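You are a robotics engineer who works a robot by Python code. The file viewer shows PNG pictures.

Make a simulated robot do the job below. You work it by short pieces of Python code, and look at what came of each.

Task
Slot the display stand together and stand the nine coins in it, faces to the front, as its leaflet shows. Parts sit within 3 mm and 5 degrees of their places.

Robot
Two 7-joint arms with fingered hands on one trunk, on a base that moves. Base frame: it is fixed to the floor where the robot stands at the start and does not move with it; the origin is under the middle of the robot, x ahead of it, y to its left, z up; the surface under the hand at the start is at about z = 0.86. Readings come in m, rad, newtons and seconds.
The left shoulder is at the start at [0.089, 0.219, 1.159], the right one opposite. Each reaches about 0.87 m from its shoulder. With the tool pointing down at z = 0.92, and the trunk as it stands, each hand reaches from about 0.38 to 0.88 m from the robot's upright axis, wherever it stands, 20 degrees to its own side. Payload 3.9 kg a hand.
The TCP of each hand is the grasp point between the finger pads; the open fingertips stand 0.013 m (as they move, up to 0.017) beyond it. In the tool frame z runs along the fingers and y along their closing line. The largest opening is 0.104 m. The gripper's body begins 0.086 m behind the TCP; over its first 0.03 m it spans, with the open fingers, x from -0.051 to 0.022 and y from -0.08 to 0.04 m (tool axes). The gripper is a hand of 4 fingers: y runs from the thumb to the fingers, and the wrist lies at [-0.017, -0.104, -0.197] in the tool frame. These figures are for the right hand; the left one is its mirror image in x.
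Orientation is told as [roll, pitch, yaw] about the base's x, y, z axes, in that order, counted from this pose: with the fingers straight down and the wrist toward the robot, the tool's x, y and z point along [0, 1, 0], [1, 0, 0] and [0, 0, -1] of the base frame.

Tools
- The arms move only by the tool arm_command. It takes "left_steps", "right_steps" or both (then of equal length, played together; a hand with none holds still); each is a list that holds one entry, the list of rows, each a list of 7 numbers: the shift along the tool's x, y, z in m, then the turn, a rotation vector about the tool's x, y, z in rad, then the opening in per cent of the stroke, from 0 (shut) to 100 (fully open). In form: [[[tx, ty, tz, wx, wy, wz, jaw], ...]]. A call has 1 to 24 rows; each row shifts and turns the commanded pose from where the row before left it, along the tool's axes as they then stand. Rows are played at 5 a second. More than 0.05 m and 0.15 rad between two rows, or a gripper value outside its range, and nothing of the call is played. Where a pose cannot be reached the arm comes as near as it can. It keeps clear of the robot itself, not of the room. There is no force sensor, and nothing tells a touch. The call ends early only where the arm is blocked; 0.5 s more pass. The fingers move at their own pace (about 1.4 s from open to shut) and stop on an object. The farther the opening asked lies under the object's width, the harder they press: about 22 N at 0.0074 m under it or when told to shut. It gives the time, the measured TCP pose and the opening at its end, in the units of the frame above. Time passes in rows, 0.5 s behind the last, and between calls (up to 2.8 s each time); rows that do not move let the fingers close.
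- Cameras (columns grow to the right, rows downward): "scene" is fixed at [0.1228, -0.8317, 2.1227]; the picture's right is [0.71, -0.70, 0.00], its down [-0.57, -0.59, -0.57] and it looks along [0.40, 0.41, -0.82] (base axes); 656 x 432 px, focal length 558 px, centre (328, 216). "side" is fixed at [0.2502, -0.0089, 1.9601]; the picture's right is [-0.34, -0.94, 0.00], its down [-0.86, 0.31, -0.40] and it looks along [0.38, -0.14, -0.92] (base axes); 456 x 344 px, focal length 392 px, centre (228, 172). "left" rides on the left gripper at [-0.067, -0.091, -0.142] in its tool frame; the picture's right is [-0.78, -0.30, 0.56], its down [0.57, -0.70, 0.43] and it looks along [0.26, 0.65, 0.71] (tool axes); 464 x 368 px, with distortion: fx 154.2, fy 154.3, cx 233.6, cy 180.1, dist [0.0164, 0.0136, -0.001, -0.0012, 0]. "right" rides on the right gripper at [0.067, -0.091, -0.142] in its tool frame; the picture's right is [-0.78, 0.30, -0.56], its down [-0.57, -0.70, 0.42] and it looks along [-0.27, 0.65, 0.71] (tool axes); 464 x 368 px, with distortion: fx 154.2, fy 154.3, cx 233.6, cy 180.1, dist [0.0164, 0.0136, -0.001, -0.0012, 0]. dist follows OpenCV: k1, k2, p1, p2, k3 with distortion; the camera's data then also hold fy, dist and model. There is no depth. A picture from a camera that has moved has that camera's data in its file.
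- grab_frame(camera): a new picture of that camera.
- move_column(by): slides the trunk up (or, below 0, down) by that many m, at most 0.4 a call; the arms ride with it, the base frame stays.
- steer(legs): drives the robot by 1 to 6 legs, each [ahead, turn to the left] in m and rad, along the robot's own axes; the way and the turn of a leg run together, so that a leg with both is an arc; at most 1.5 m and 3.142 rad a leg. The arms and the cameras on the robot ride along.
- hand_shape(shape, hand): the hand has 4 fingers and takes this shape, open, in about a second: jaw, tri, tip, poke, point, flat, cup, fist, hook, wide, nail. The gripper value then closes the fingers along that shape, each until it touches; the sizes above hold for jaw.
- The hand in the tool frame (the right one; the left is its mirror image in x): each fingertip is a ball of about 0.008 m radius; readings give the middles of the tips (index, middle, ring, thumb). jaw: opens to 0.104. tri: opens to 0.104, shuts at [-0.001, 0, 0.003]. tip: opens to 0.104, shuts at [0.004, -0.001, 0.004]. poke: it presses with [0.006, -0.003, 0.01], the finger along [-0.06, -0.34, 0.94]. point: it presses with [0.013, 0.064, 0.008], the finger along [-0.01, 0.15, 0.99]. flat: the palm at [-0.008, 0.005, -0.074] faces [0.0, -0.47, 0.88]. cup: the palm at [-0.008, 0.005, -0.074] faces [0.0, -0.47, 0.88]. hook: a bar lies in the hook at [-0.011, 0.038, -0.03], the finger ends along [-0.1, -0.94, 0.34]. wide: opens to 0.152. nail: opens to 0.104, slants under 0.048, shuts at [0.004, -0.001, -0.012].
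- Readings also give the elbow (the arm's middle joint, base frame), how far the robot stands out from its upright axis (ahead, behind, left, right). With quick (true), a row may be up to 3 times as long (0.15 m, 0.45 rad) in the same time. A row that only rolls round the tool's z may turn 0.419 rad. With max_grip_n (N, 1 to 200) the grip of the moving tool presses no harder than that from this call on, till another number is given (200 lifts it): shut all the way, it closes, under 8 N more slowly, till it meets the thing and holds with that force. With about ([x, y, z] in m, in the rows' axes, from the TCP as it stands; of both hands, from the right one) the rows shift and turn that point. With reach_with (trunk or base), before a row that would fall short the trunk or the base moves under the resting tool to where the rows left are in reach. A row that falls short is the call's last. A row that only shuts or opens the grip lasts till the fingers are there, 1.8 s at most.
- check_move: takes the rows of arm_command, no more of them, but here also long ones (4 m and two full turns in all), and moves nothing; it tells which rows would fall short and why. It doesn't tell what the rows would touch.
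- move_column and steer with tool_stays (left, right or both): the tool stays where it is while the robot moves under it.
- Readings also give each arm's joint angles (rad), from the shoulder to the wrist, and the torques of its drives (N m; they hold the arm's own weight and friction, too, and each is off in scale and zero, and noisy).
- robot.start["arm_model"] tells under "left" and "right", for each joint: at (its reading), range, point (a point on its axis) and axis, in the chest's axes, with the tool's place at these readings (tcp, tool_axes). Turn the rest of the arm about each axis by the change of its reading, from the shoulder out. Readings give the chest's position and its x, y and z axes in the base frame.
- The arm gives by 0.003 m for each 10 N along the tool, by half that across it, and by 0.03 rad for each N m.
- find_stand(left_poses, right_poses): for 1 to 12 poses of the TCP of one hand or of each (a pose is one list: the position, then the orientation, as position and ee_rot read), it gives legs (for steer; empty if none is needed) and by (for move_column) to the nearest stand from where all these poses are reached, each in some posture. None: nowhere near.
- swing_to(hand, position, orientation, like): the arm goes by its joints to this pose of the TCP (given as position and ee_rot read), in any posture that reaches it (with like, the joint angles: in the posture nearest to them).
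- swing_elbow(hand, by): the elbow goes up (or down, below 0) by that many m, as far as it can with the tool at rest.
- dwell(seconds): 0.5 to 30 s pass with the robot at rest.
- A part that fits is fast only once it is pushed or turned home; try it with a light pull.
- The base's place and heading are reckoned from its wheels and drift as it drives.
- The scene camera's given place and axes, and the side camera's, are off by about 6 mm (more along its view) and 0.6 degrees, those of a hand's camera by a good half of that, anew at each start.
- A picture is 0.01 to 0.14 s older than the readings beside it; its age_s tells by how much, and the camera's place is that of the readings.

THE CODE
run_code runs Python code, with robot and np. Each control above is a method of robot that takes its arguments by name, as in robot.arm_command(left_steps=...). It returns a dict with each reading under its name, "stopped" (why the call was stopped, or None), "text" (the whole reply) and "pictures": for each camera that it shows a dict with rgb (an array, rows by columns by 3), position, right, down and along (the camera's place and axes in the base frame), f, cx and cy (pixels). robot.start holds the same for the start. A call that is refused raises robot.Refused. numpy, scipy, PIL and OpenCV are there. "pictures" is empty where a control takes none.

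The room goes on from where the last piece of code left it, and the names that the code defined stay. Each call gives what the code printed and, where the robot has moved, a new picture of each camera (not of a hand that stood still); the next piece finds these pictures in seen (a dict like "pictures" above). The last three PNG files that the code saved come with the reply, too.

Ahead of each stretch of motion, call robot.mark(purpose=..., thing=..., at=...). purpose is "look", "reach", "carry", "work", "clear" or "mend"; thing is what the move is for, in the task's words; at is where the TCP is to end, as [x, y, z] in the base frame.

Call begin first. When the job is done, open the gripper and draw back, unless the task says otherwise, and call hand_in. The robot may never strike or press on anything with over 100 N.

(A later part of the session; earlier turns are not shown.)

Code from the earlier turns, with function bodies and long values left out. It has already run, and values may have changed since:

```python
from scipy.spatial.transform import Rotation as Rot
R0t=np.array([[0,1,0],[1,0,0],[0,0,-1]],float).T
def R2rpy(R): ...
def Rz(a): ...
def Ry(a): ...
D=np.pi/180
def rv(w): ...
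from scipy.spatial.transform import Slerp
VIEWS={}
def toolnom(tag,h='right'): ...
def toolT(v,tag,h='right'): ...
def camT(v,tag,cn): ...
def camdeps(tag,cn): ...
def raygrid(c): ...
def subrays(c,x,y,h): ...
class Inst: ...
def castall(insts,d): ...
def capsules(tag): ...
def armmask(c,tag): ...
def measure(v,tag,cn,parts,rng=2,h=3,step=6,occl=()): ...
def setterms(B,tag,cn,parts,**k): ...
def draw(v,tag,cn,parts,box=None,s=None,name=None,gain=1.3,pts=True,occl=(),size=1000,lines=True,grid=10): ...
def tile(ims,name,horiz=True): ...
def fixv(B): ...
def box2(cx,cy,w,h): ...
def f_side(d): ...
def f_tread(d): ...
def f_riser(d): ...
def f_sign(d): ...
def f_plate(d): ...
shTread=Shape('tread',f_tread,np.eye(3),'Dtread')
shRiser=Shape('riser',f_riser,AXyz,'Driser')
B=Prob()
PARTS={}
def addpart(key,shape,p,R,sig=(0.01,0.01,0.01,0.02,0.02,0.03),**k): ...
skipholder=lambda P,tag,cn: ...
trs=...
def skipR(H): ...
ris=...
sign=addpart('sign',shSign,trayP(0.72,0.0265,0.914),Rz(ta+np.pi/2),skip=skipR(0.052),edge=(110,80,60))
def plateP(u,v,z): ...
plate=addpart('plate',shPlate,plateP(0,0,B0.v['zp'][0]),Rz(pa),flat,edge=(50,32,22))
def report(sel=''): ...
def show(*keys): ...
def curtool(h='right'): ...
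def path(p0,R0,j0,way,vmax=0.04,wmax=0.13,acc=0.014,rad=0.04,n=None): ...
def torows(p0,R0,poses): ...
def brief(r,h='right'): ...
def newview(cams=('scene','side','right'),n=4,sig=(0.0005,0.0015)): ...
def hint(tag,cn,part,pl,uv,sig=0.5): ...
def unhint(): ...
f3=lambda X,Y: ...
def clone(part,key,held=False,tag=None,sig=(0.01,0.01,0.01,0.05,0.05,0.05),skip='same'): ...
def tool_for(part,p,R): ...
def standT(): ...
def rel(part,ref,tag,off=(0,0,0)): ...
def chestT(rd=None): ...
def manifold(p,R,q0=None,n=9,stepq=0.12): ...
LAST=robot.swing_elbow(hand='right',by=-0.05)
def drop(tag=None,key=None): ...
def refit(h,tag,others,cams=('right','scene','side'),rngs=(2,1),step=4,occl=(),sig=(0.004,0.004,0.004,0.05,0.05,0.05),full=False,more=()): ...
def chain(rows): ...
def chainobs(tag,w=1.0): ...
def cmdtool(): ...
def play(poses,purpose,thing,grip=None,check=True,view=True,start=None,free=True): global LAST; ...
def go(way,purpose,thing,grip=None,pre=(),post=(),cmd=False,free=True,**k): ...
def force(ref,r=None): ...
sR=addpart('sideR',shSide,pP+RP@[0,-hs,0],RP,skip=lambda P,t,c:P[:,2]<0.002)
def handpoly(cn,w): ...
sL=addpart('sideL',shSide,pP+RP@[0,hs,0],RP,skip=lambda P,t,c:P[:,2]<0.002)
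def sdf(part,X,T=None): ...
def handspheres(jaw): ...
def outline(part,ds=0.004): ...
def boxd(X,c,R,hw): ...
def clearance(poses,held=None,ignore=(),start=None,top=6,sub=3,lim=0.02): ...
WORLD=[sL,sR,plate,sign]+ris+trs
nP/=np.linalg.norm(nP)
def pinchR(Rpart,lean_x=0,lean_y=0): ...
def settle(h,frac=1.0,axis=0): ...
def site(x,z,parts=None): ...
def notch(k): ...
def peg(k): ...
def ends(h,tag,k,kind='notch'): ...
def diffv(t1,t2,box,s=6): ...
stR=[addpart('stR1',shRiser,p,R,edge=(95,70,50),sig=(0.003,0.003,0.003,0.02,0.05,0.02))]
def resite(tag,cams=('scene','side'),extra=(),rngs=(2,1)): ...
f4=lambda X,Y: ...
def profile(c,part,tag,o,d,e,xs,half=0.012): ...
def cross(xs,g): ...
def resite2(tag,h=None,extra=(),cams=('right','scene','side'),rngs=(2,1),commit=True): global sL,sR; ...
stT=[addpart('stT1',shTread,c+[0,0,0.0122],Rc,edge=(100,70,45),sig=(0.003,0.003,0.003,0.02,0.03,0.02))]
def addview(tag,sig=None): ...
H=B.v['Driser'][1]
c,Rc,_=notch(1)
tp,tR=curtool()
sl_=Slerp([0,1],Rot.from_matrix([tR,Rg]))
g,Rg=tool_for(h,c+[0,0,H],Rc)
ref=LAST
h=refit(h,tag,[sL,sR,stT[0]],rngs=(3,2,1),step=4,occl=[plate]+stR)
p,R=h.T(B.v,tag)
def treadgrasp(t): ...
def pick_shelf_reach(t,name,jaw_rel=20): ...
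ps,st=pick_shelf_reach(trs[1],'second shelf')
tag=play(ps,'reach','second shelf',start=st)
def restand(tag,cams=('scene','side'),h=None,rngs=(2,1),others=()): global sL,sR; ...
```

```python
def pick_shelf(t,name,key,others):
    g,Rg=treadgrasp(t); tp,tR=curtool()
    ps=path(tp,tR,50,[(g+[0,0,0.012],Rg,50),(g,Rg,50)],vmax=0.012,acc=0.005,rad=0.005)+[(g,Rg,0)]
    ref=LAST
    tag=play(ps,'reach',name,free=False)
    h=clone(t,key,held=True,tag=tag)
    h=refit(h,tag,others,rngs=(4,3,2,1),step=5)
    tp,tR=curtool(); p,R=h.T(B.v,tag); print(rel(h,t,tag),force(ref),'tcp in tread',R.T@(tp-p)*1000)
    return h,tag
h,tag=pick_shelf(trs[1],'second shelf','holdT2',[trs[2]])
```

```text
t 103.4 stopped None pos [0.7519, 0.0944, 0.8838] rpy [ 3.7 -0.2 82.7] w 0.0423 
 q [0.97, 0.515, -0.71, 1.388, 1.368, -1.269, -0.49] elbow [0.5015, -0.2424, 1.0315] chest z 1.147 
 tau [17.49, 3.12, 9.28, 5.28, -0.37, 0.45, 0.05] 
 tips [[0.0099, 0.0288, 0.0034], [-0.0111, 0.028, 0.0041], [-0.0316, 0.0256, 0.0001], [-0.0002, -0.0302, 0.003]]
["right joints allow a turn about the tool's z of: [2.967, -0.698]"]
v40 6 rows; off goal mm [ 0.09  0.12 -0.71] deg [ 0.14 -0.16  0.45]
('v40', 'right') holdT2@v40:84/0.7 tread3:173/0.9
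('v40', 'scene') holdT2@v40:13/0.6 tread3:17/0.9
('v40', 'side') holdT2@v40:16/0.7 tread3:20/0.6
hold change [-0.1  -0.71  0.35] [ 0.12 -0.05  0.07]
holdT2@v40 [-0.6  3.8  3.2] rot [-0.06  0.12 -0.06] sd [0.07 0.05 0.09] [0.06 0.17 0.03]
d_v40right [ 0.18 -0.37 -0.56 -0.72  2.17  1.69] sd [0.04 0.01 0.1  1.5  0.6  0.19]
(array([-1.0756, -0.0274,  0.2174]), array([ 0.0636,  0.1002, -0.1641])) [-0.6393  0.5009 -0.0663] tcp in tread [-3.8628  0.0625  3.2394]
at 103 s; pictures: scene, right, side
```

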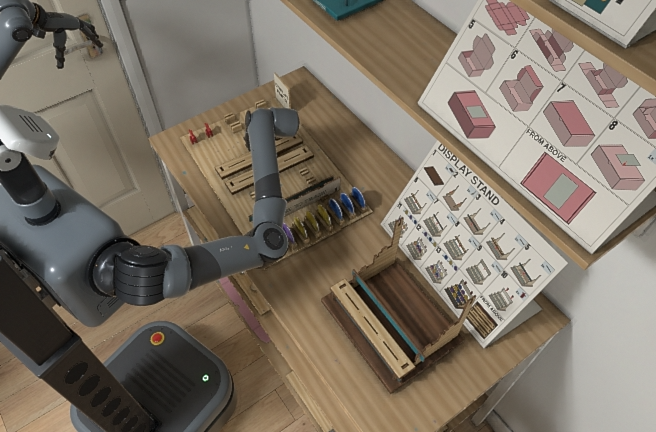

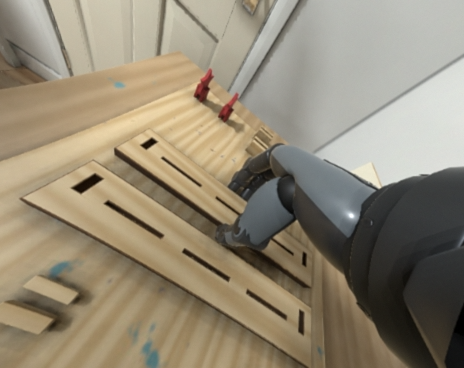

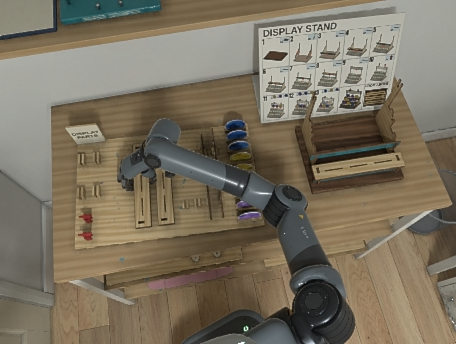

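```python
def carry_shelf(h,t,k,name):
    WORLD.remove(t)
    c,Rc,_=peg(k); T=B.v['Dtread'][10]
    hp,hR=h.local(B.v)
    g,Rg=tool_for(h,c+[0,0,T+0.0111+0.008],Rc@Rz(-0.4*D)); print(g,R2rpy(Rg)/D)
    tp,tR=cmdtool(); mid=Slerp([0,1],Rot.from_matrix([tR,Rg])); zz=max(1.005,g[2]+0.055)
    pre=[(tp+[0,0,0.003],tR,0),(tp+[0,0,0.012],tR,0)]
    way=[(tp+[-0.005,-0.02,0.10],tR,0),(np.array([0.63,-0.24,zz]),mid(0.65).as_matrix(),0),(g+Rc@[-0.025,0.02,0.052],Rg,0),(g,Rg,0)]
    ps=pre+path(*pre[-1],way,vmax=0.047,acc=0.013,rad=[0.04,0.08,0.035,0]); print(len(ps))
    clearance([(a,b,40) for a,b,_ in ps[2:]],held=h,top=8,lim=0.019)
    return ps+[ps[-1]],(tp,tR)
ps,st=carry_shelf(h,trs[1],1,'second shelf')
tag=play(ps,'carry','second shelf',start=st)
h=refit(h,tag,[sL,sR]+stT,rngs=(4,3,2,1),step=4,occl=[plate]+stR); ends(h,tag,1,'peg')
restand(tag,('right','scene','side'),h); ends(h,tag,1,'peg')
draw(B.v,tag,'right',[h,sL,sR]+stT,box=(50,60,370,350),s=4,name='a.png',grid=20,occl=stR);
```

```text
[ 0.6356 -0.5288  0.9758] [ 3.8952 -0.2904 -5.2097]
22
clear: load-sideR@v39 11.8@19.0; load-sideL@v39 12.7@19.0; hand/thumb0-tread3 16.2@0.0; load-stR2@v39 18.7@19.0
t 108.3 stopped None pos [0.6353, -0.5301, 0.9748] rpy [ 3.8 -0.3 -5.2] w 0.0373 
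 q [-0.284, 1.021, 0.721, 1.881, 1.143, -1.417, 0.108] elbow [0.2202, -0.4631, 1.0174] chest z 1.1467 
 tau [4.69, 9.97, 9.81, 4.91, -1.14, 0.68, 0.1] 
 tips [[0.0099, 0.0288, 0.0034], [-0.0104, 0.0269, 0.0038], [-0.0316, 0.0256, 0.0001], [0.0, -0.0286, 0.0032]]
["right joints allow a turn about the tool's z of: [2.793, -1.745]"]
v41 23 rows; off goal mm [ 1.29 -1.59 -1.04] deg [0.01 0.02 0.15]
('v41', 'right') holdT2@v41:119/1.2 sideL@v39:80/0.9 sideR@v39:17/1.1 stT1@v39:160/1.0
('v41', 'scene') holdT2@v41:25/1.6 sideL@v39:20/0.5 sideR@v39:22/0.5 stT1@v39:28/0.7
('v41', 'side') holdT2@v41:27/0.3 sideL@v39:19/0.7 sideR@v39:7/0.8 stT1@v39:40/0.6
hold change [-0.59  0.94  0.31] [-0.35 -0.17  0.1 ]
holdT2@v41 [-1.2  4.8  3.5] rot [-0.13 -0.36 -0.12] sd [0.06 0.05 0.08] [0.05 0.13 0.03]
d_v41right [ 0.89 -0.32  0.39 -1.22 -2.12  2.72] sd [0.03 0.03 0.06 0.53 0.34 0.24]
L [ 3.32 -0.47 16.93] R [ 1.08 -1.67 17.86] rot [-0.25 -0.4  -0.54]
   sideL@v39 moved [-0.29 -0.14 -0.02] [ 0.    0.09 -0.05] tilt [-0.19  0.16  0.11]
   sideR@v39 moved [-0.17  0.43 -0.05] [ 0.03  0.01 -0.18] tilt [-0.2   0.06 -0.51]
   stT1@v39 moved [-0.01 -0.01 -0.12] [0.06 0.06 0.04] tilt [-0.07 -3.16 -0.2 ]
   stR1@v39 moved [-0.08 -0.01  0.02] [ 0.02 -0.84 -0.34] tilt [-0.23 -3.14 -0.64]
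   stR2@v39 moved [1.72 0.26 0.17] [-0.01  3.64  0.  ] tilt [-0.02  1.03 -0.19]
('v41', 'right') sideL@v41:55/1.0 sideR@v41:15/1.0 stT1@v41:125/0.8 stR2@v41:50/0.4 holdT2@v41:98/1.0
('v41', 'scene') sideL@v41:14/0.5 sideR@v41:18/0.5 stT1@v41:23/0.8 stR1@v41:7/0.7 stR2@v41:8/0.9 holdT2@v41:21/1.7
('v41', 'side') sideL@v41:14/0.9 sideR@v41:7/0.8 stT1@v41:32/0.6 stR1@v41:11/0.5 stR2@v41:7/0.4 holdT2@v41:21/0.3
L [ 3.73 -0.31 16.67] R [ 1.39 -2.06 17.56] rot [-0.23 -0.66 -0.58]
at 108 s; pictures: scene, right, side, a.png
```

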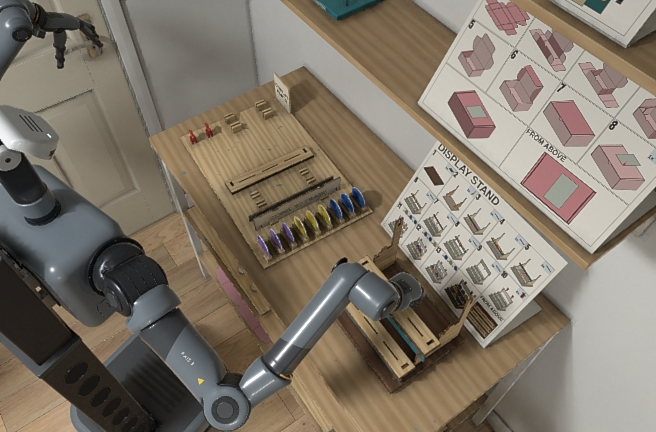

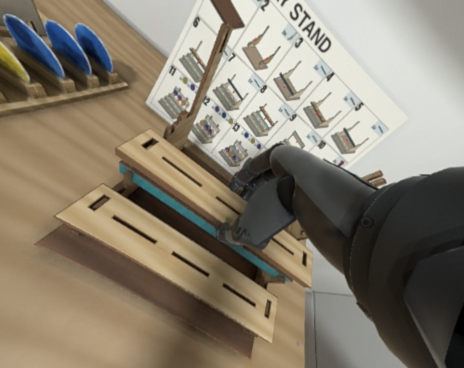

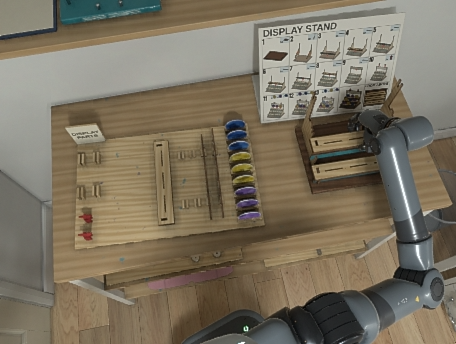

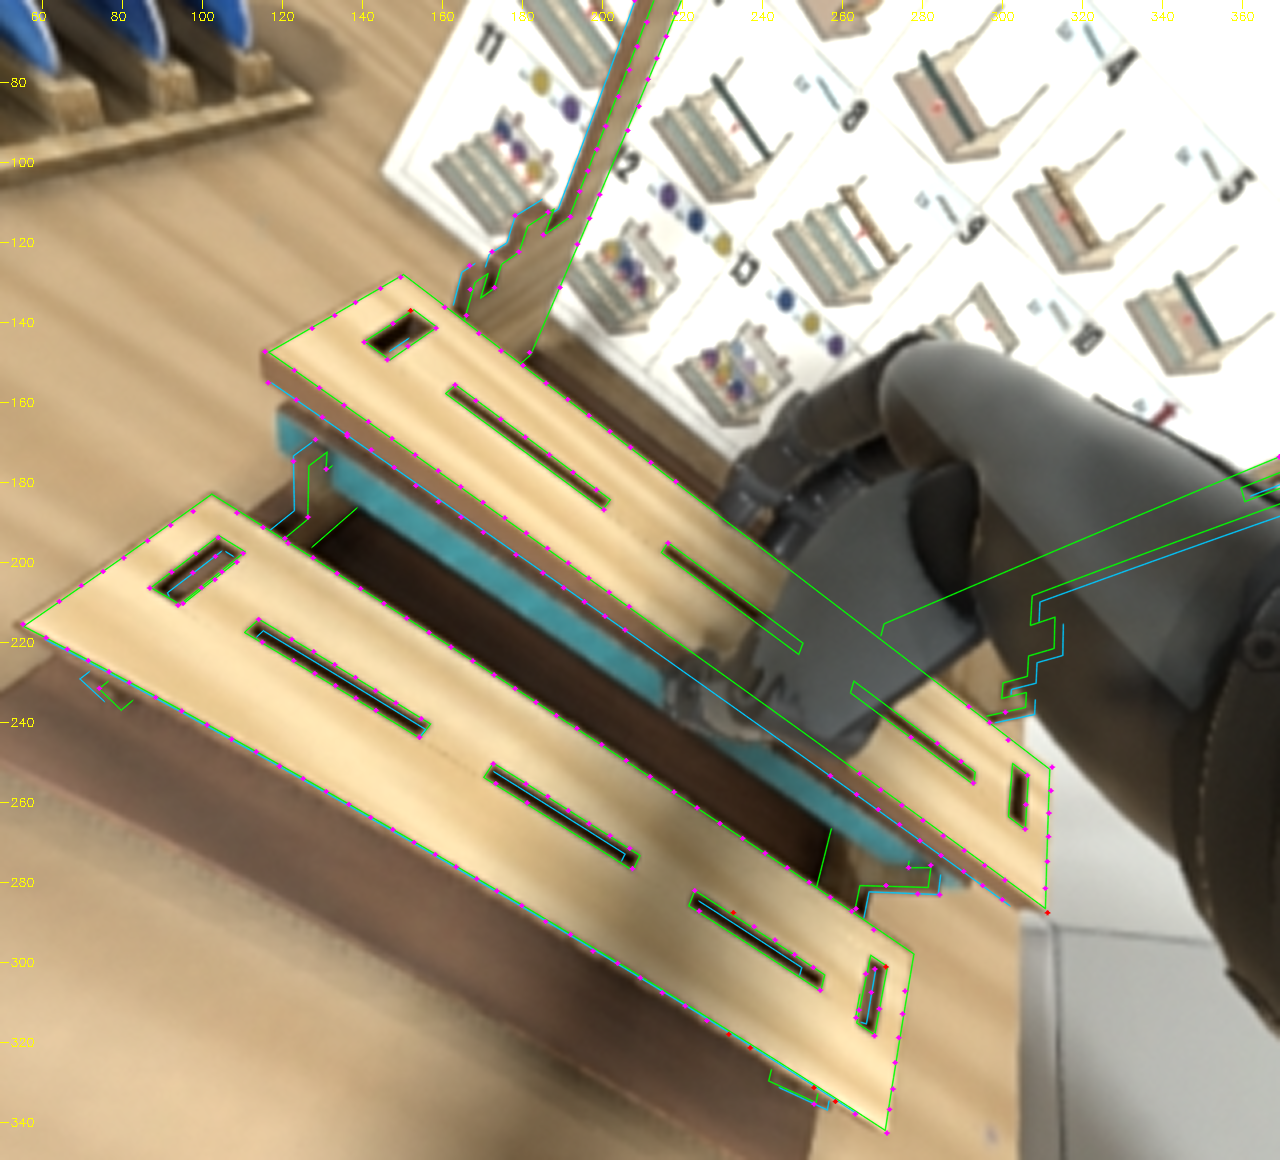

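```python
base=PARTS['stT1']
for tg in ('v33','v36','v37','v38','v41'):
    p,R=base.local(B.v); R=Rz(np.arctan2(R[1,0],R[0,0]))
    res=[]
    for p0 in (0,-3):
        t_=addpart('tmpT',shTread,p,R@Ry(p0*D),(0.003,0.003,0.003,0.02,0.1,0.02),edge=(100,70,45))
        for rng in (2,1,1):
            setterms(B,tg,'right',[t_],rng=rng,step=4,occl=[plate,sL,sR]+([h] if tg=='v41' else [])); B.solve(free=['tmpT'])
        res.append((rel(t_,plate,tg)[0].round(1),rel(t_,plate,tg)[1].round(2))); drop(key='tmpT')
    print(tg,res)
tile([draw(B.v,'v41','right',stT,box=(45,175,135,250),s=9,pts=False,lines=l) for l in (True,False)],'a.png')
tile([draw(B.v,'v39',cn,stT,s=9,pts=False,lines=False) for cn in ('scene','side')],'b.png')
```

```text
v33 [(array([-65. ,   0.3,  40.7]), array([ 0.  , -0.81, -0.15])), (array([-65. ,   0.2,  40.7]), array([ 0.02, -0.77, -0.14]))]
v36 [(array([-64.8,   0.8,  40.3]), array([-0.35, -2.63, -0.25])), (array([-64.8,   0.8,  40.4]), array([-0.33, -2.63, -0.25]))]
v37 [(array([-64.8,   0.7,  40.3]), array([-0.28, -1.82, -0.24])), (array([-64.8,   0.8,  40.3]), array([-0.31, -2.  , -0.25]))]
v38 [(array([-64.9,   0.4,  40.5]), array([-0.01, -0.72, -0.15])), (array([-64.8,   0.5,  40.4]), array([-0.1 , -1.33, -0.19]))]
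v41 [(array([-64.1,   0.4,  40.4]), array([ 0.  , -2.43, -0.15])), (array([-64.1,   0.4,  40.4]), array([ 0.02, -2.38, -0.14]))]
at 108 s; pictures: a.png
```

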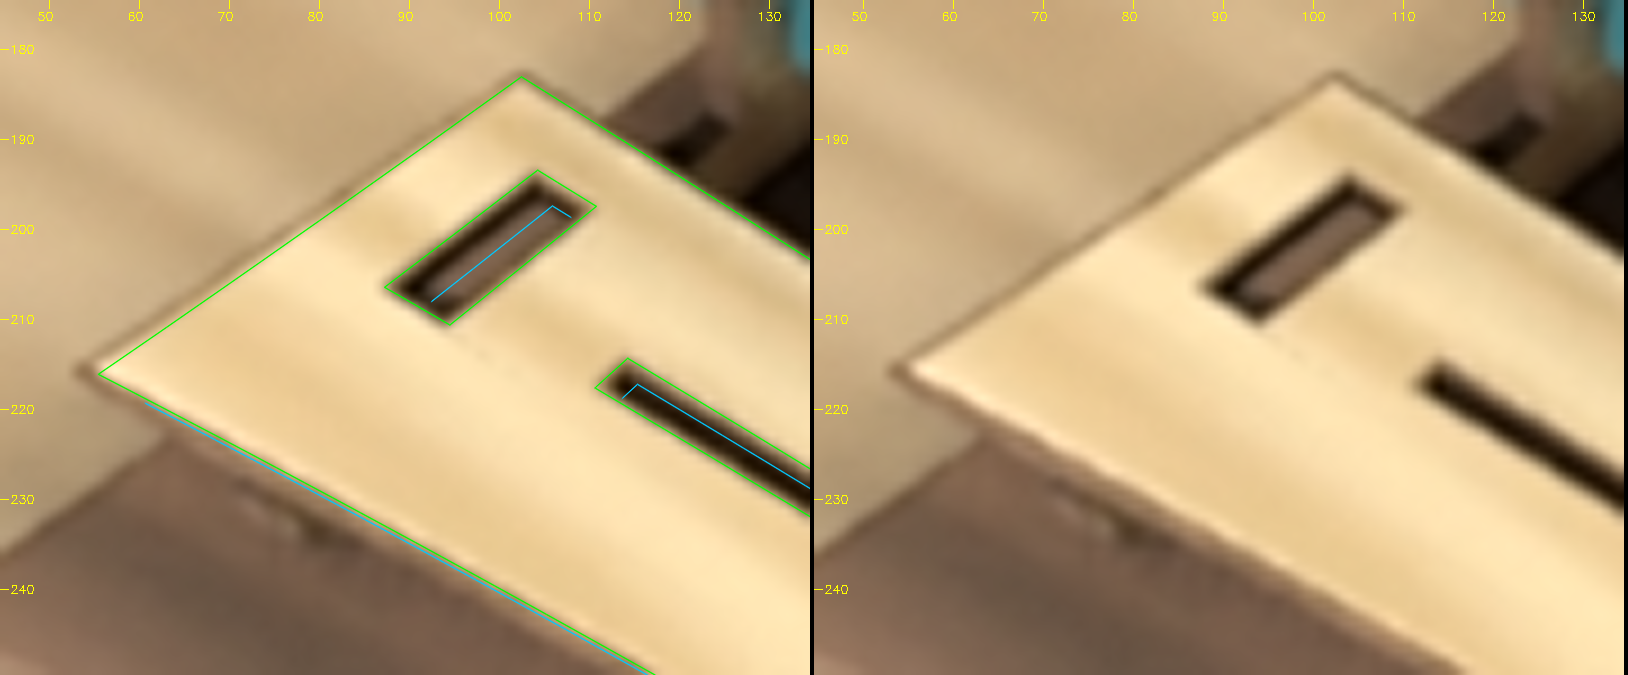

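```python
slotsonly=lambda P,t,c:(P[:,0]<-0.02)|(P[:,0]>0.013)|(np.abs(P[:,1])>0.13)|(P[:,2]<-0.002)
def flatten(t):
    p,R=t.local(B.v); t.R0=Rz(np.arctan2(R[1,0],R[0,0])); t.skip=slotsonly; B.add(t.key,np.r_[p,0,0,0],(0.001,0.001,0.0004,0.001,0.001,0.006))
flatten(stT[0])
for k in [k for k in PARTS if k.startswith('stT1')]: drop(key=k)
for rng in (2,1):
    for cn in ('right','scene','side'): setterms(B,tag,cn,[sL,sR,stR[1],h]+stT,rng=rng,step=4,occl=[plate,stR[0]])
    B.solve(free=[h.key,'d_'+tag+'right',stT[0].key,sL.key,sR.key,stR[1].key])
report(tag+'|'); ends(h,tag,1,'peg'); ends(stT[0],tag,0,'peg'); print(rel(sL,plate,tag),rel(sR,plate,tag))
c,Rc,w_=peg(1); T=B.v['Dtread'][10]; print(w_)
g,Rg=tool_for(h,c+[0,0,T+0.0111+0.0015],Rc)
tag=go([(g,Rg,0)],'carry','second shelf',vmax=0.003,wmax=0.02,acc=0.002)
h=refit(h,tag,[sL,sR,stR[1]]+stT,step=4,occl=[plate,stR[0]]); ends(h,tag,1,'peg');
```

```text
('v41', 'scene') stR1@v41:7/0.7 sideL@v41:20/0.5 sideR@v41:22/0.5 stR2@v41:12/1.7 holdT2@v41:25/1.6 stT1@v41:9/0.6
('v41', 'side') stR1@v41:11/0.5 sideL@v41:19/0.9 sideR@v41:7/0.6 stR2@v41:15/0.3 holdT2@v41:27/0.4 stT1@v41:12/0.5
('v41', 'right') sideL@v41:80/0.9 sideR@v41:17/1.0 stR2@v41:77/0.6 holdT2@v41:130/1.0 stT1@v41:64/2.1
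L [ 3.57 -0.37 16.85] R [ 1.44 -2.24 17.42] rot [-0.18 -0.55 -0.51]
L [ 0.53  1.45 -0.22] R [ 0.26 -1.24 -0.35] rot [-0.01  0.01 -0.07]
(array([  0.7916, 119.5345,   0.3855]), array([-0.1557,  0.1448,  0.1136])) (array([   0.2654, -119.4299,    0.7001]), array([-0.1726,  0.1262, -0.6499]))
0.23887811427872996
t 109.1 stopped None pos [0.6345, -0.5275, 0.9712] rpy [ 4.   0.1 -4.6] w 0.0373 
 q [-0.288, 1.018, 0.721, 1.883, 1.15, -1.421, 0.101] elbow [0.2212, -0.458, 1.0152] chest z 1.1467 
 tau [5.31, 10.3, 9.72, 4.44, -1.04, 0.67, -0.05] 
 tips [[0.0099, 0.0288, 0.0034], [-0.0104, 0.0269, 0.0038], [-0.0316, 0.0256, 0.0001], [0.0, -0.0286, 0.0032]]
["right joints allow a turn about the tool's z of: [2.793, -1.745]"]
v42 3 rows; off goal mm [-0.39  0.16  0.84] deg [ 0.05  0.02 -0.  ]
('v42', 'right') holdT2@v42:127/1.3 sideL@v41:80/0.8 sideR@v41:20/0.5 stR2@v41:55/1.0 stT1@v41:63/1.8
('v42', 'scene') holdT2@v42:24/1.7 sideL@v41:20/0.3 sideR@v41:22/0.6 stR2@v41:7/0.9 stT1@v41:8/0.7
('v42', 'side') holdT2@v42:26/0.4 sideL@v41:19/0.9 sideR@v41:7/0.6 stR2@v41:10/0.6 stT1@v41:12/0.5
hold change [-0.01 -0.04 -0.01] [-0.22  0.02  0.01]
holdT2@v42 [-1.1  4.8  3.6] rot [ 0.04 -0.22 -0.02] sd [0.06 0.05 0.07] [0.05 0.13 0.03]
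d_v42right [ 0.15  0.89 -0.33 -2.83  0.1   0.56] sd [0.03 0.03 0.06 0.47 0.37 0.28]
L [ 0.62  1.23 14.11] R [ 0.34 -0.67 13.49] rot [ 0.11 -0.35 -0.07]
at 109 s; pictures: scene, right, side
```

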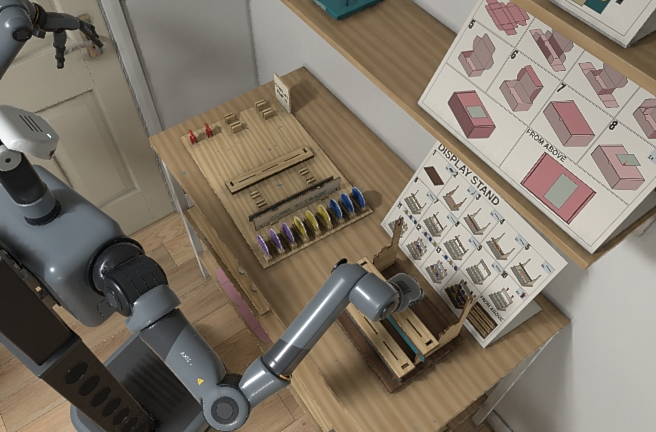

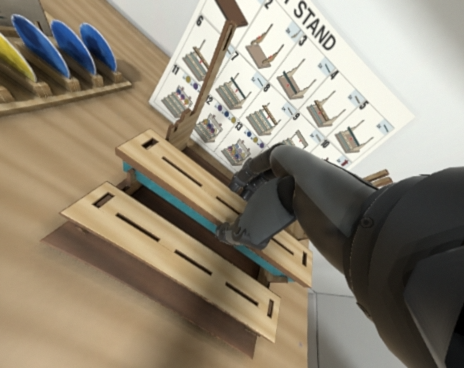

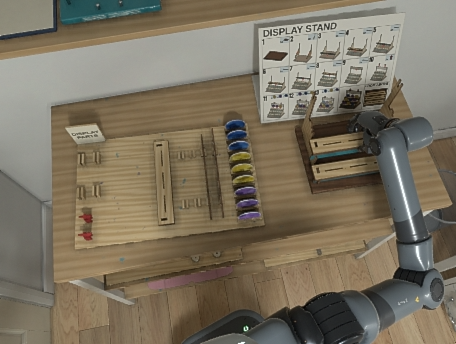

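```python
g,Rg=tool_for(h,c+[0,0,T+0.005],Rc)
ref=LAST
tag=play([(g+[0,0,z],Rg,0) for z in (0.0075,0.0055,0.0035,0.0015,0)],'carry','second shelf',free=False)
h=refit(h,tag,[sL,sR,stR[1]]+stT,rngs=(3,2,1),step=4,occl=[plate,stR[0]]); ends(h,tag,1,'peg'); print(force(ref))
```

```text
t 111.2 stopped None pos [0.6334, -0.5274, 0.9625] rpy [ 4.1  0.5 -4.8] w 0.0376 
 q [-0.305, 1.018, 0.71, 1.883, 1.152, -1.401, 0.105] elbow [0.2173, -0.4621, 1.0148] chest z 1.1465 
 tau [3.84, 10.53, 9.27, 4.28, -0.78, 0.02, -0.12] 
 tips [[0.0099, 0.0288, 0.0034], [-0.0104, 0.0278, 0.0041], [-0.0316, 0.0256, 0.0001], [-0.0001, -0.0274, 0.0036]]
["right joints allow a turn about the tool's z of: [2.793, -1.745]"]
v43 5 rows; off goal mm [-0.66  0.27 -0.52] deg [ 0.06  0.09 -0.16]
('v43', 'right') holdT2@v43:122/1.2 sideL@v41:94/0.7 sideR@v41:31/0.7 stR2@v41:27/0.3 stT1@v41:65/1.9
('v43', 'scene') holdT2@v43:26/1.4 sideL@v41:19/1.6 sideR@v41:23/1.5 stR2@v41:7/1.8 stT1@v41:8/1.2
('v43', 'side') holdT2@v43:26/1.8 sideL@v41:18/1.4 sideR@v41:9/1.2 stR2@v41:10/2.4 stT1@v41:11/1.2
hold change [-0.1  -0.01 -0.3 ] [-0.04  1.83 -0.08]
holdT2@v43 [-1.2  4.8  3.3] rot [1.82 0.12 0.07] sd [0.06 0.05 0.08] [0.05 0.13 0.03]
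d_v43right [-0.41  0.79 -0.14  0.39  3.28  1.46] sd [0.02 0.02 0.05 0.37 0.34 0.27]
L [0.44 0.99 9.25] R [-0.31 -0.74  0.48] rot [ 2.05  0.26 -0.18]
[-3.1473  1.1139 -0.521 ]
at 111 s; pictures: scene, right, side
```

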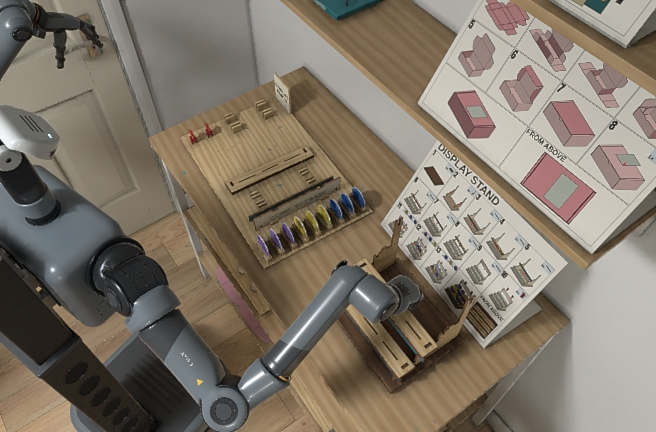

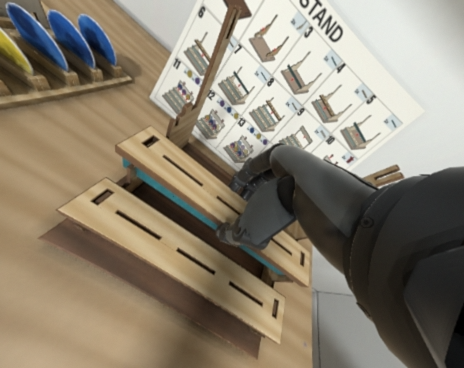

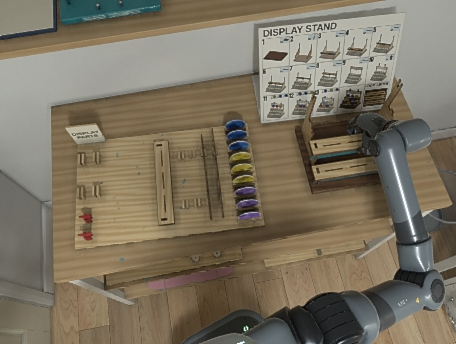

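```python
restand(tag,('right','scene','side'),h); ends(h,tag,1,'peg'); show('d_'+tag+'right'); print((cmdtool()[0]-curtool()[0])*1000)
tile([draw(B.v,tag,'right',[h,sL,sR],box=(112,118,182,188),s=10,pts=False,lines=l,occl=stR+stT) for l in (True,False)],'a.png')
tile([draw(B.v,t,'right',[h],box=(135,128,170,158),s=20,pts=False,lines=False) for t in ('v42','v43')],'b.png')
```

```text
sideL@v41 moved [-0.68  0.18 -0.05] [-0.31 -0.03 -0.06] tilt [-0.46  0.12  0.06]
   sideR@v41 moved [-0.48  0.22  0.08] [-0.23  0.01 -0.13] tilt [-0.4   0.14 -0.78]
   stT1@v41 moved [-0.74  0.18  0.04] [0.02 0.3  0.1 ] tilt [-0.02  0.3  -0.1 ]
   stR1@v41 moved [-0.86  0.12  0.03] [ 0.01 -0.15 -0.27] tilt [-0.21 -3.28 -0.91]
   stR2@v41 moved [-0.89  0.12 -0.05] [ 0.04 -0.65  0.08] tilt [ 0.05  0.33 -0.09]
('v43', 'right') sideL@v43:66/0.7 sideR@v43:22/0.7 stT1@v43:47/1.1 stR2@v43:24/0.5 holdT2@v43:94/1.0
('v43', 'scene') sideL@v43:15/0.6 sideR@v43:21/0.7 stT1@v43:6/0.6 stR1@v43:7/0.9 stR2@v43:5/0.8 holdT2@v43:20/1.0
('v43', 'side') sideL@v43:13/0.8 sideR@v43:6/0.7 stT1@v43:10/0.6 stR1@v43:10/0.6 stR2@v43:7/0.6 holdT2@v43:21/0.5
L [0.26 0.76 9.27] R [-0.02 -0.89  0.31] rot [ 2.06  0.13 -0.07]
d_v43right [ 0.19  0.26  0.01 -0.31  0.56  0.2 ] sd [0.09 0.08 0.13 1.12 0.87 0.62]
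[-0.8785 -0.0688  0.5943]
at 111 s; pictures: a.png, b.png
```

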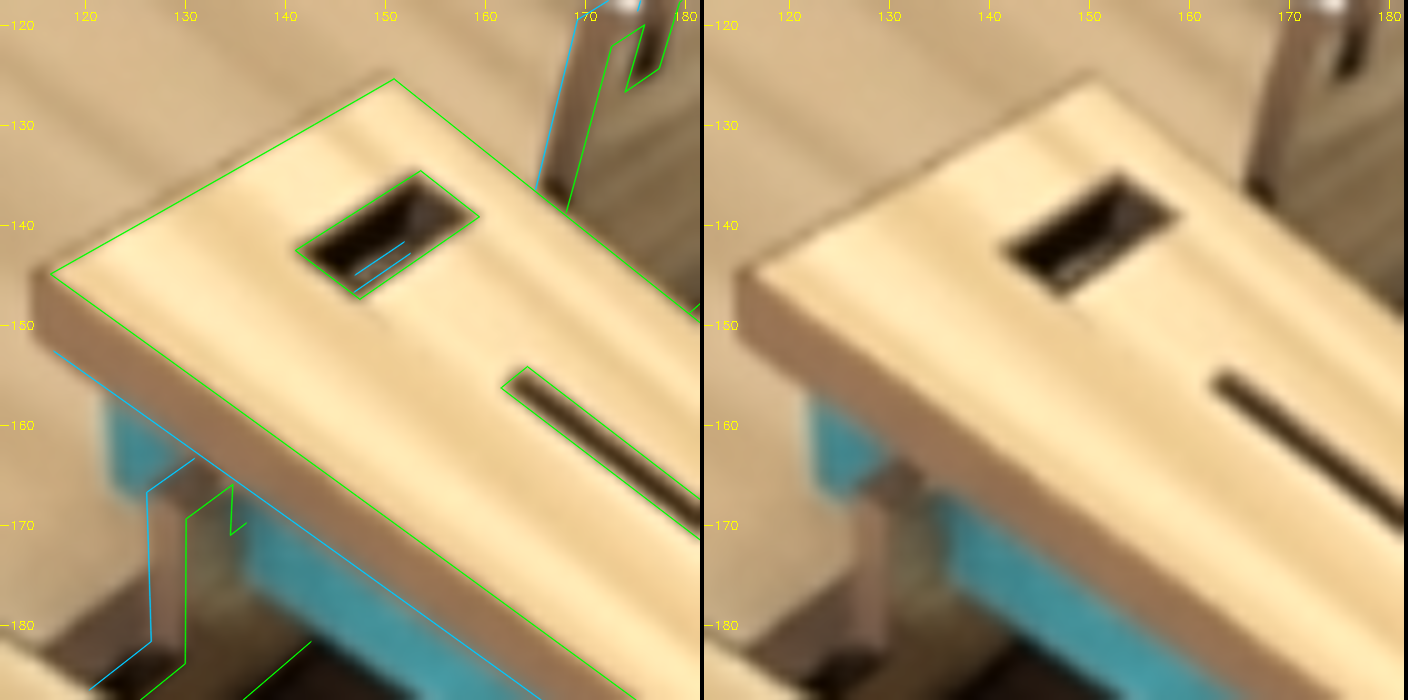

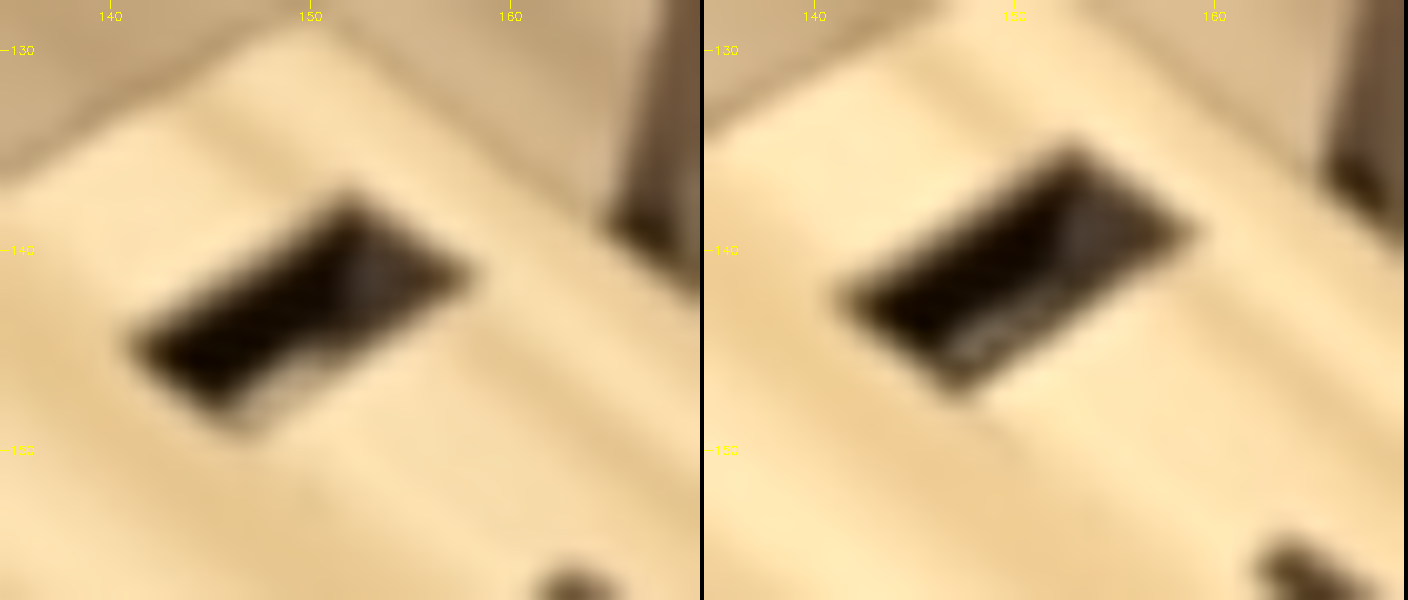

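```python
p,R=h.T(B.v,tag); tp,tR=curtool(); c,Rc,_=peg(1)
sh=Rc@[0.0004,-0.0011,0]
piv=p+R@[0,-0.12,-T]
def about(tp,tR,piv,Q,d=0): return piv+Q@(tp-piv)+d,Q@tR
ps=[(tp+sh*0.6,tR,0),(tp+sh,tR,0)]+[(*about(tp,tR,piv,rv(Rc[:,0]*-a*D),sh),0) for a in (0.3,0.6,0.9)]
ref=VIEWS[('v42','right')].read
tag=play(ps,'mend','second shelf',free=False)
h=refit(h,tag,[sL,sR,stR[1]]+stT,rngs=(4,3,2,1),step=4,occl=[plate,stR[0]]); ends(h,tag,1,'peg'); print(force(ref))
```

```text
t 112.4 stopped None pos [0.6334, -0.5288, 0.9611] rpy [ 3.5  0.3 -4.8] w 0.0376 
 q [-0.309, 1.016, 0.707, 1.887, 1.141, -1.396, 0.105] elbow [0.2178, -0.4583, 1.013] chest z 1.1466 
 tau [3.75, 9.48, 8.01, 3.9, -0.97, -0.1, -0.16] 
 tips [[0.0099, 0.0288, 0.0034], [-0.0104, 0.0278, 0.0041], [-0.0316, 0.0256, 0.0001], [-0.0001, -0.0274, 0.0036]]
["right joints allow a turn about the tool's z of: [2.793, -1.745]"]
v44 5 rows; off goal mm [-0.13 -1.27  2.28] deg [ 0.3  -0.3  -0.01]
('v44', 'right') holdT2@v44:115/1.1 sideL@v43:91/1.0 sideR@v43:27/1.1 stR2@v43:29/1.2 stT1@v43:65/1.2
('v44', 'scene') holdT2@v44:27/1.5 sideL@v43:18/1.9 sideR@v43:16/2.3 stR2@v43:7/1.0 stT1@v43:8/0.6
('v44', 'side') holdT2@v44:26/1.1 sideL@v43:15/1.9 sideR@v43:8/2.8 stR2@v43:10/0.5 stT1@v43:11/0.7
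hold change [-0.95 -0.34 -0.54] [ 0.71  1.31 -0.45]
holdT2@v44 [-2.4  4.5  2.7] rot [1.24 0.81 0.46] sd [0.07 0.06 0.08] [0.05 0.12 0.03]
d_v44right [  2.58  -0.18   1.25   0.25 -11.57   3.47] sd [0.02 0.03 0.05 0.44 0.36 0.28]
L [-0.57  0.23  9.16] R [ 0.24 -1.41  0.07] rot [2.09 0.65 0.2 ]
[-2.0902  0.0899 -3.3005]
at 112 s; pictures: scene, side
```

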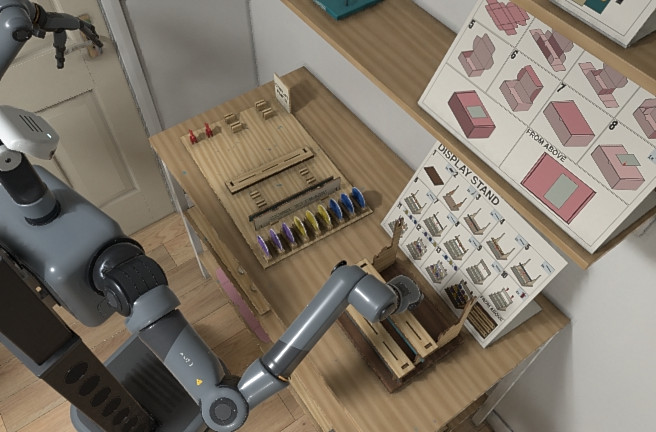

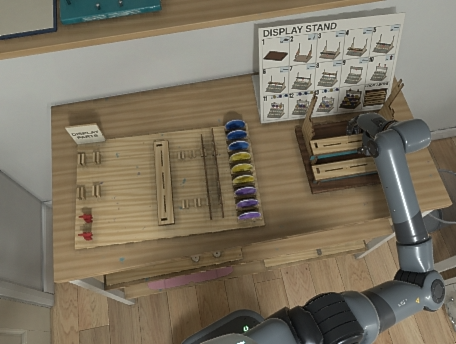

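```python
restand(tag,('right','scene','side'),h,rngs=(2,2,1)); ends(h,tag,1,'peg'); ends(stT[0],tag,0,'peg'); show('d_'+tag+'right'); print((cmdtool()[0]-curtool()[0])*1000)
for s_ in (sL,sR): print(rel(s_,plate,tag))
tile([draw(B.v,t,'right',[h],box=(135,125,170,155),s=14,pts=False,lines=False) for t in ('v31','v32','v44')],'a.png')
tile([draw(B.v,t,'right',[h],box=(288,240,320,272),s=14,pts=False,lines=False) for t in ('v31','v33','v44')],'b.png')
```

```text
sideL@v43 moved [-0.01  0.17  0.08] [ 0.85  0.02 -0.04] tilt [0.39 0.14 0.01]
   sideR@v43 moved [-0.16  0.35  0.03] [ 0.82  0.09 -0.31] tilt [ 0.42  0.22 -1.08]
   stT1@v43 moved [-0.   -0.55 -0.06] [0.04 0.34 0.  ] tilt [ 0.01  0.64 -0.09]
   stR1@v43 moved [-0.4  -0.5   0.02] [ 0.02 -0.54 -0.26] tilt [-0.19 -3.83 -1.16]
   stR2@v43 moved [-0.36 -0.87  0.08] [-0.04 -0.73 -0.04] tilt [ 0.01 -0.4  -0.13]
('v44', 'right') sideL@v44:64/0.9 sideR@v44:21/0.5 stT1@v44:47/1.3 stR2@v44:25/0.4 holdT2@v44:92/1.2
('v44', 'scene') sideL@v44:14/0.8 sideR@v44:19/1.0 stT1@v44:6/0.9 stR1@v44:7/0.7 stR2@v44:6/0.5 holdT2@v44:21/1.1
('v44', 'side') sideL@v44:15/0.7 sideR@v44:7/0.8 stT1@v44:10/0.6 stR1@v44:10/0.5 stR2@v44:7/0.6 holdT2@v44:21/0.5
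L [0.36 0.64 8.99] R [ 0.17 -1.38 -0.13] rot [ 2.11 -0.09 -0.05]
L [ 0.11  0.88 -0.16] R [ 0.2  -2.4  -0.68] rot [0.05 0.65 0.01]
d_v44right [ 1.02 -0.49  0.75 -0.75  0.63  1.28] sd [0.09 0.07 0.13 1.09 0.86 0.61]
[-0.214   0.2398 -1.0411]
(array([  0.1016, 119.8818,   0.4117]), array([0.3908, 0.1365, 0.011 ]))
(array([  -0.369 , -118.8464,    0.81  ]), array([ 0.4208,  0.2175, -1.0848]))
at 112 s; pictures: a.png, b.png
```

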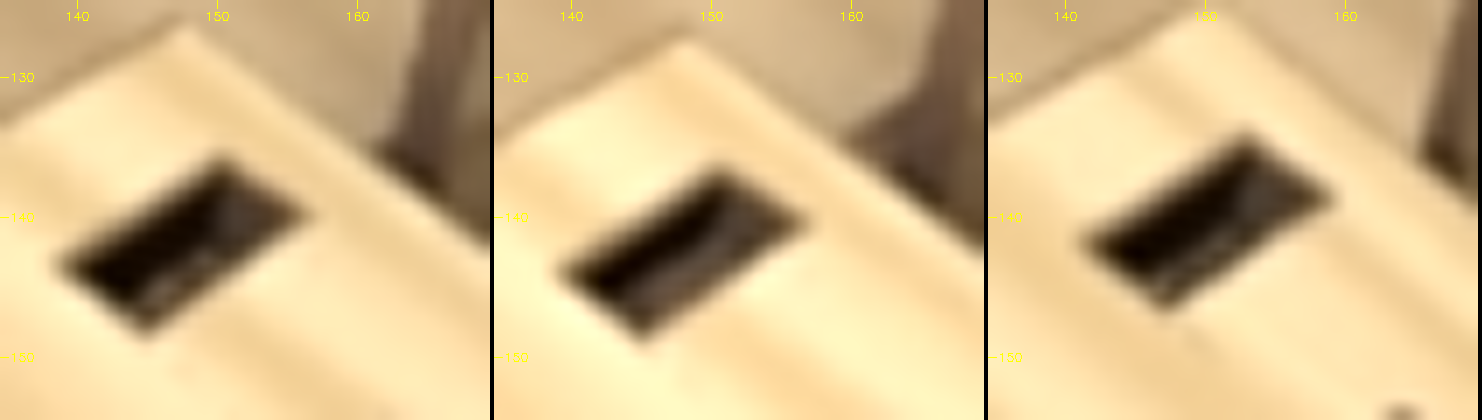

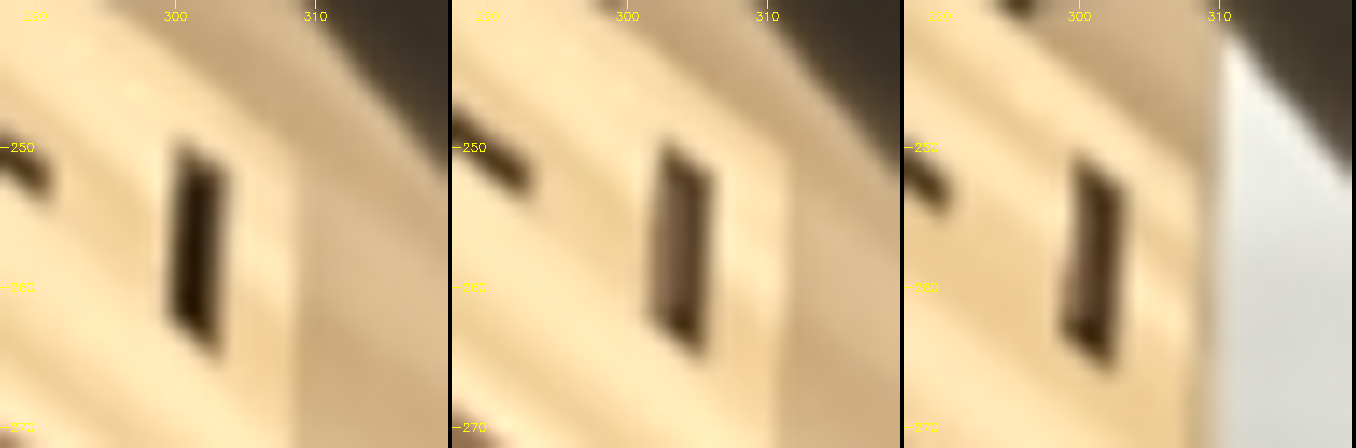

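```python
def restand(tag,cams=('scene','side'),h=None,rngs=(2,1),others=(),quiet=False):
    """fresh instances of every part of the stand for this view, with priors at the places that the slots allow"""
    global sL,sR
    old=[sL,sR]+stT+stR; new=[]; pP,RP=standT(); ds=B.v['Dside']
    for o in old:
        drop(tag,o.key); key=o.key.split('@')[0]+'@'+tag
        while key in PARTS: key+='x'
        p,R=o.local(B.v); nm=o.shape.name
        if nm=='side':
            n=addpart(key,o.shape,pP+RP@[0.0002,0.1201*(1 if o is sL else -1),0.0006],RP,(0.0008,0.0008,0.0002,0.03,0.001,0.002),edge=o.edge,skip=o.skip)
        else:
            sg={'tread':(0.0012,0.0012,0.0003,0.001,0.0003,0.006),'riser':(0.001,0.001,0.0003,0.001,0.015,0.003),'sign':(0.003,0.003,0.0005,0.004,0.02,0.01)}[nm]
            n=addpart(key,o.shape,p,RP,sg,edge=o.edge,skip=o.skip)
        B.v[key][:]=np.r_[p,Rot.from_matrix(RP.T@R).as_rotvec()]; new.append(n)
    def yprior(v,a=new[0].key,b=new[1].key): return np.array([((v[a][:3]-pP)@RP[:,1]-0.1201)/0.00025,((v[b][:3]-pP)@RP[:,1]+0.1201)/0.00025])
    B.term(yprior,[new[0].key,new[1].key],'prior')
    for rng in rngs:
        for cn in cams: setterms(B,tag,cn,new+([h] if h else [])+list(others),rng=rng,step=5,occl=[plate])
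        B.solve(free=[n.key for n in new]+(['d_'+tag+'right'] if 'right' in cams else [])+([h.key] if h else []))
    for n,o in zip(new,old):
        if not quiet or n.shape.name=='side': print('  ',o.key.split('@')[0],'at',*[q.round(2) for q in rel(n,plate,tag)])
        WORLD.remove(o); WORLD.append(n)
    sL,sR=new[:2]; stT[:]=new[2:2+len(stT)]; stR[:]=new[2+len(stT):]
    if not quiet: report(tag+'|')
p,R=h.T(B.v,tag); tp,tR=curtool(); c,Rc,_=peg(1); piv=p+R@[0,-0.12,-T]
ps=[(*about(tp,tR,piv,rv(Rc[:,0]*a*D),np.array([0,0,z])),0) for a,z in ((0.4,0.0005),(0.8,0.001),(1.1,0.0012))]
tag=play(ps,'mend','second shelf',free=False)
h=refit(h,tag,[sL,sR,stR[1]]+stT,rngs=(4,3,2),step=4,occl=[plate,stR[0]]); restand(tag,('right','scene','side'),h,rngs=(2,2,1)); ends(h,tag,1,'peg'); print(force(ref))
tile([draw(B.v,t,'right',[h],box=(135,125,170,155),s=14,pts=False,lines=False) for t in ('v44',tag)],'a.png')
```

```text
t 113.5 stopped None pos [0.634, -0.5298, 0.9625] rpy [ 4.4  0.5 -4.8] w 0.0376 
 q [-0.304, 1.018, 0.716, 1.878, 1.157, -1.405, 0.101] elbow [0.2172, -0.4616, 1.0131] chest z 1.1465 
 tau [3.93, 10.34, 8.91, 4.65, -1.09, 0.2, -0.04] 
 tips [[0.0099, 0.0288, 0.0034], [-0.0104, 0.0278, 0.0041], [-0.0316, 0.0256, 0.0001], [-0.0001, -0.0274, 0.0036]]
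["right joints allow a turn about the tool's z of: [2.793, -1.745]"]
v45 3 rows; off goal mm [-0.93 -1.88 -0.13] deg [-0.34  0.38  0.15]
('v45', 'right') holdT2@v45:121/1.0 sideL@v44:90/0.8 sideR@v44:29/0.5 stR2@v44:29/0.8 stT1@v44:65/1.7
('v45', 'scene') holdT2@v45:28/1.5 sideL@v44:20/1.9 sideR@v44:24/3.0 stR2@v44:7/0.8 stT1@v44:8/0.8
('v45', 'side') holdT2@v45:26/0.7 sideL@v44:19/1.5 sideR@v44:9/0.8 stR2@v44:10/0.4 stT1@v44:11/0.8
hold change [-0.49 -0.3  -0.09] [ 0.58 -0.75 -0.32]
holdT2@v45 [-1.9  4.7  3.2] rot [-0.8   0.5   0.35] sd [0.06 0.05 0.07] [0.05 0.12 0.03]
d_v45right [ 1.72  0.29  1.66 -4.37 -2.65  0.57] sd [0.02 0.02 0.05 0.39 0.34 0.27]
   sideL at [  0.36 119.86   0.32] [ 0.79  0.05 -0.11]
   sideR at [   0.33 -119.92    0.37] [ 0.83  0.03 -0.29]
   stT1 at [-65.15  -0.22  40.52] [-0.    0.   -0.07]
   stR1 at [-85.04   0.18  28.03] [ 0.02 -0.94 -0.48]
   stR2 at [-25.14  -1.28  63.13] [ 0.  -0.6 -0.1]
('v45', 'right') sideL@v45:62/0.9 sideR@v45:19/0.5 stT1@v45:43/1.1 stR2@v45:25/0.4 holdT2@v45:93/1.0
('v45', 'scene') sideL@v45:15/0.8 sideR@v45:20/0.9 stT1@v45:6/0.8 stR1@v45:7/0.8 stR2@v45:5/0.9 holdT2@v45:19/1.6
('v45', 'side') sideL@v45:13/0.7 sideR@v45:7/0.7 stT1@v45:11/0.7 stR1@v45:11/0.5 stR2@v45:7/0.6 holdT2@v45:21/0.5
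L [-1.   -0.28 10.38] R [-0.28 -1.23  2.69] rot [1.85 0.14 0.17]
[-1.9212  0.1182 -0.9123]
at 113 s; pictures: scene, side, a.png
```

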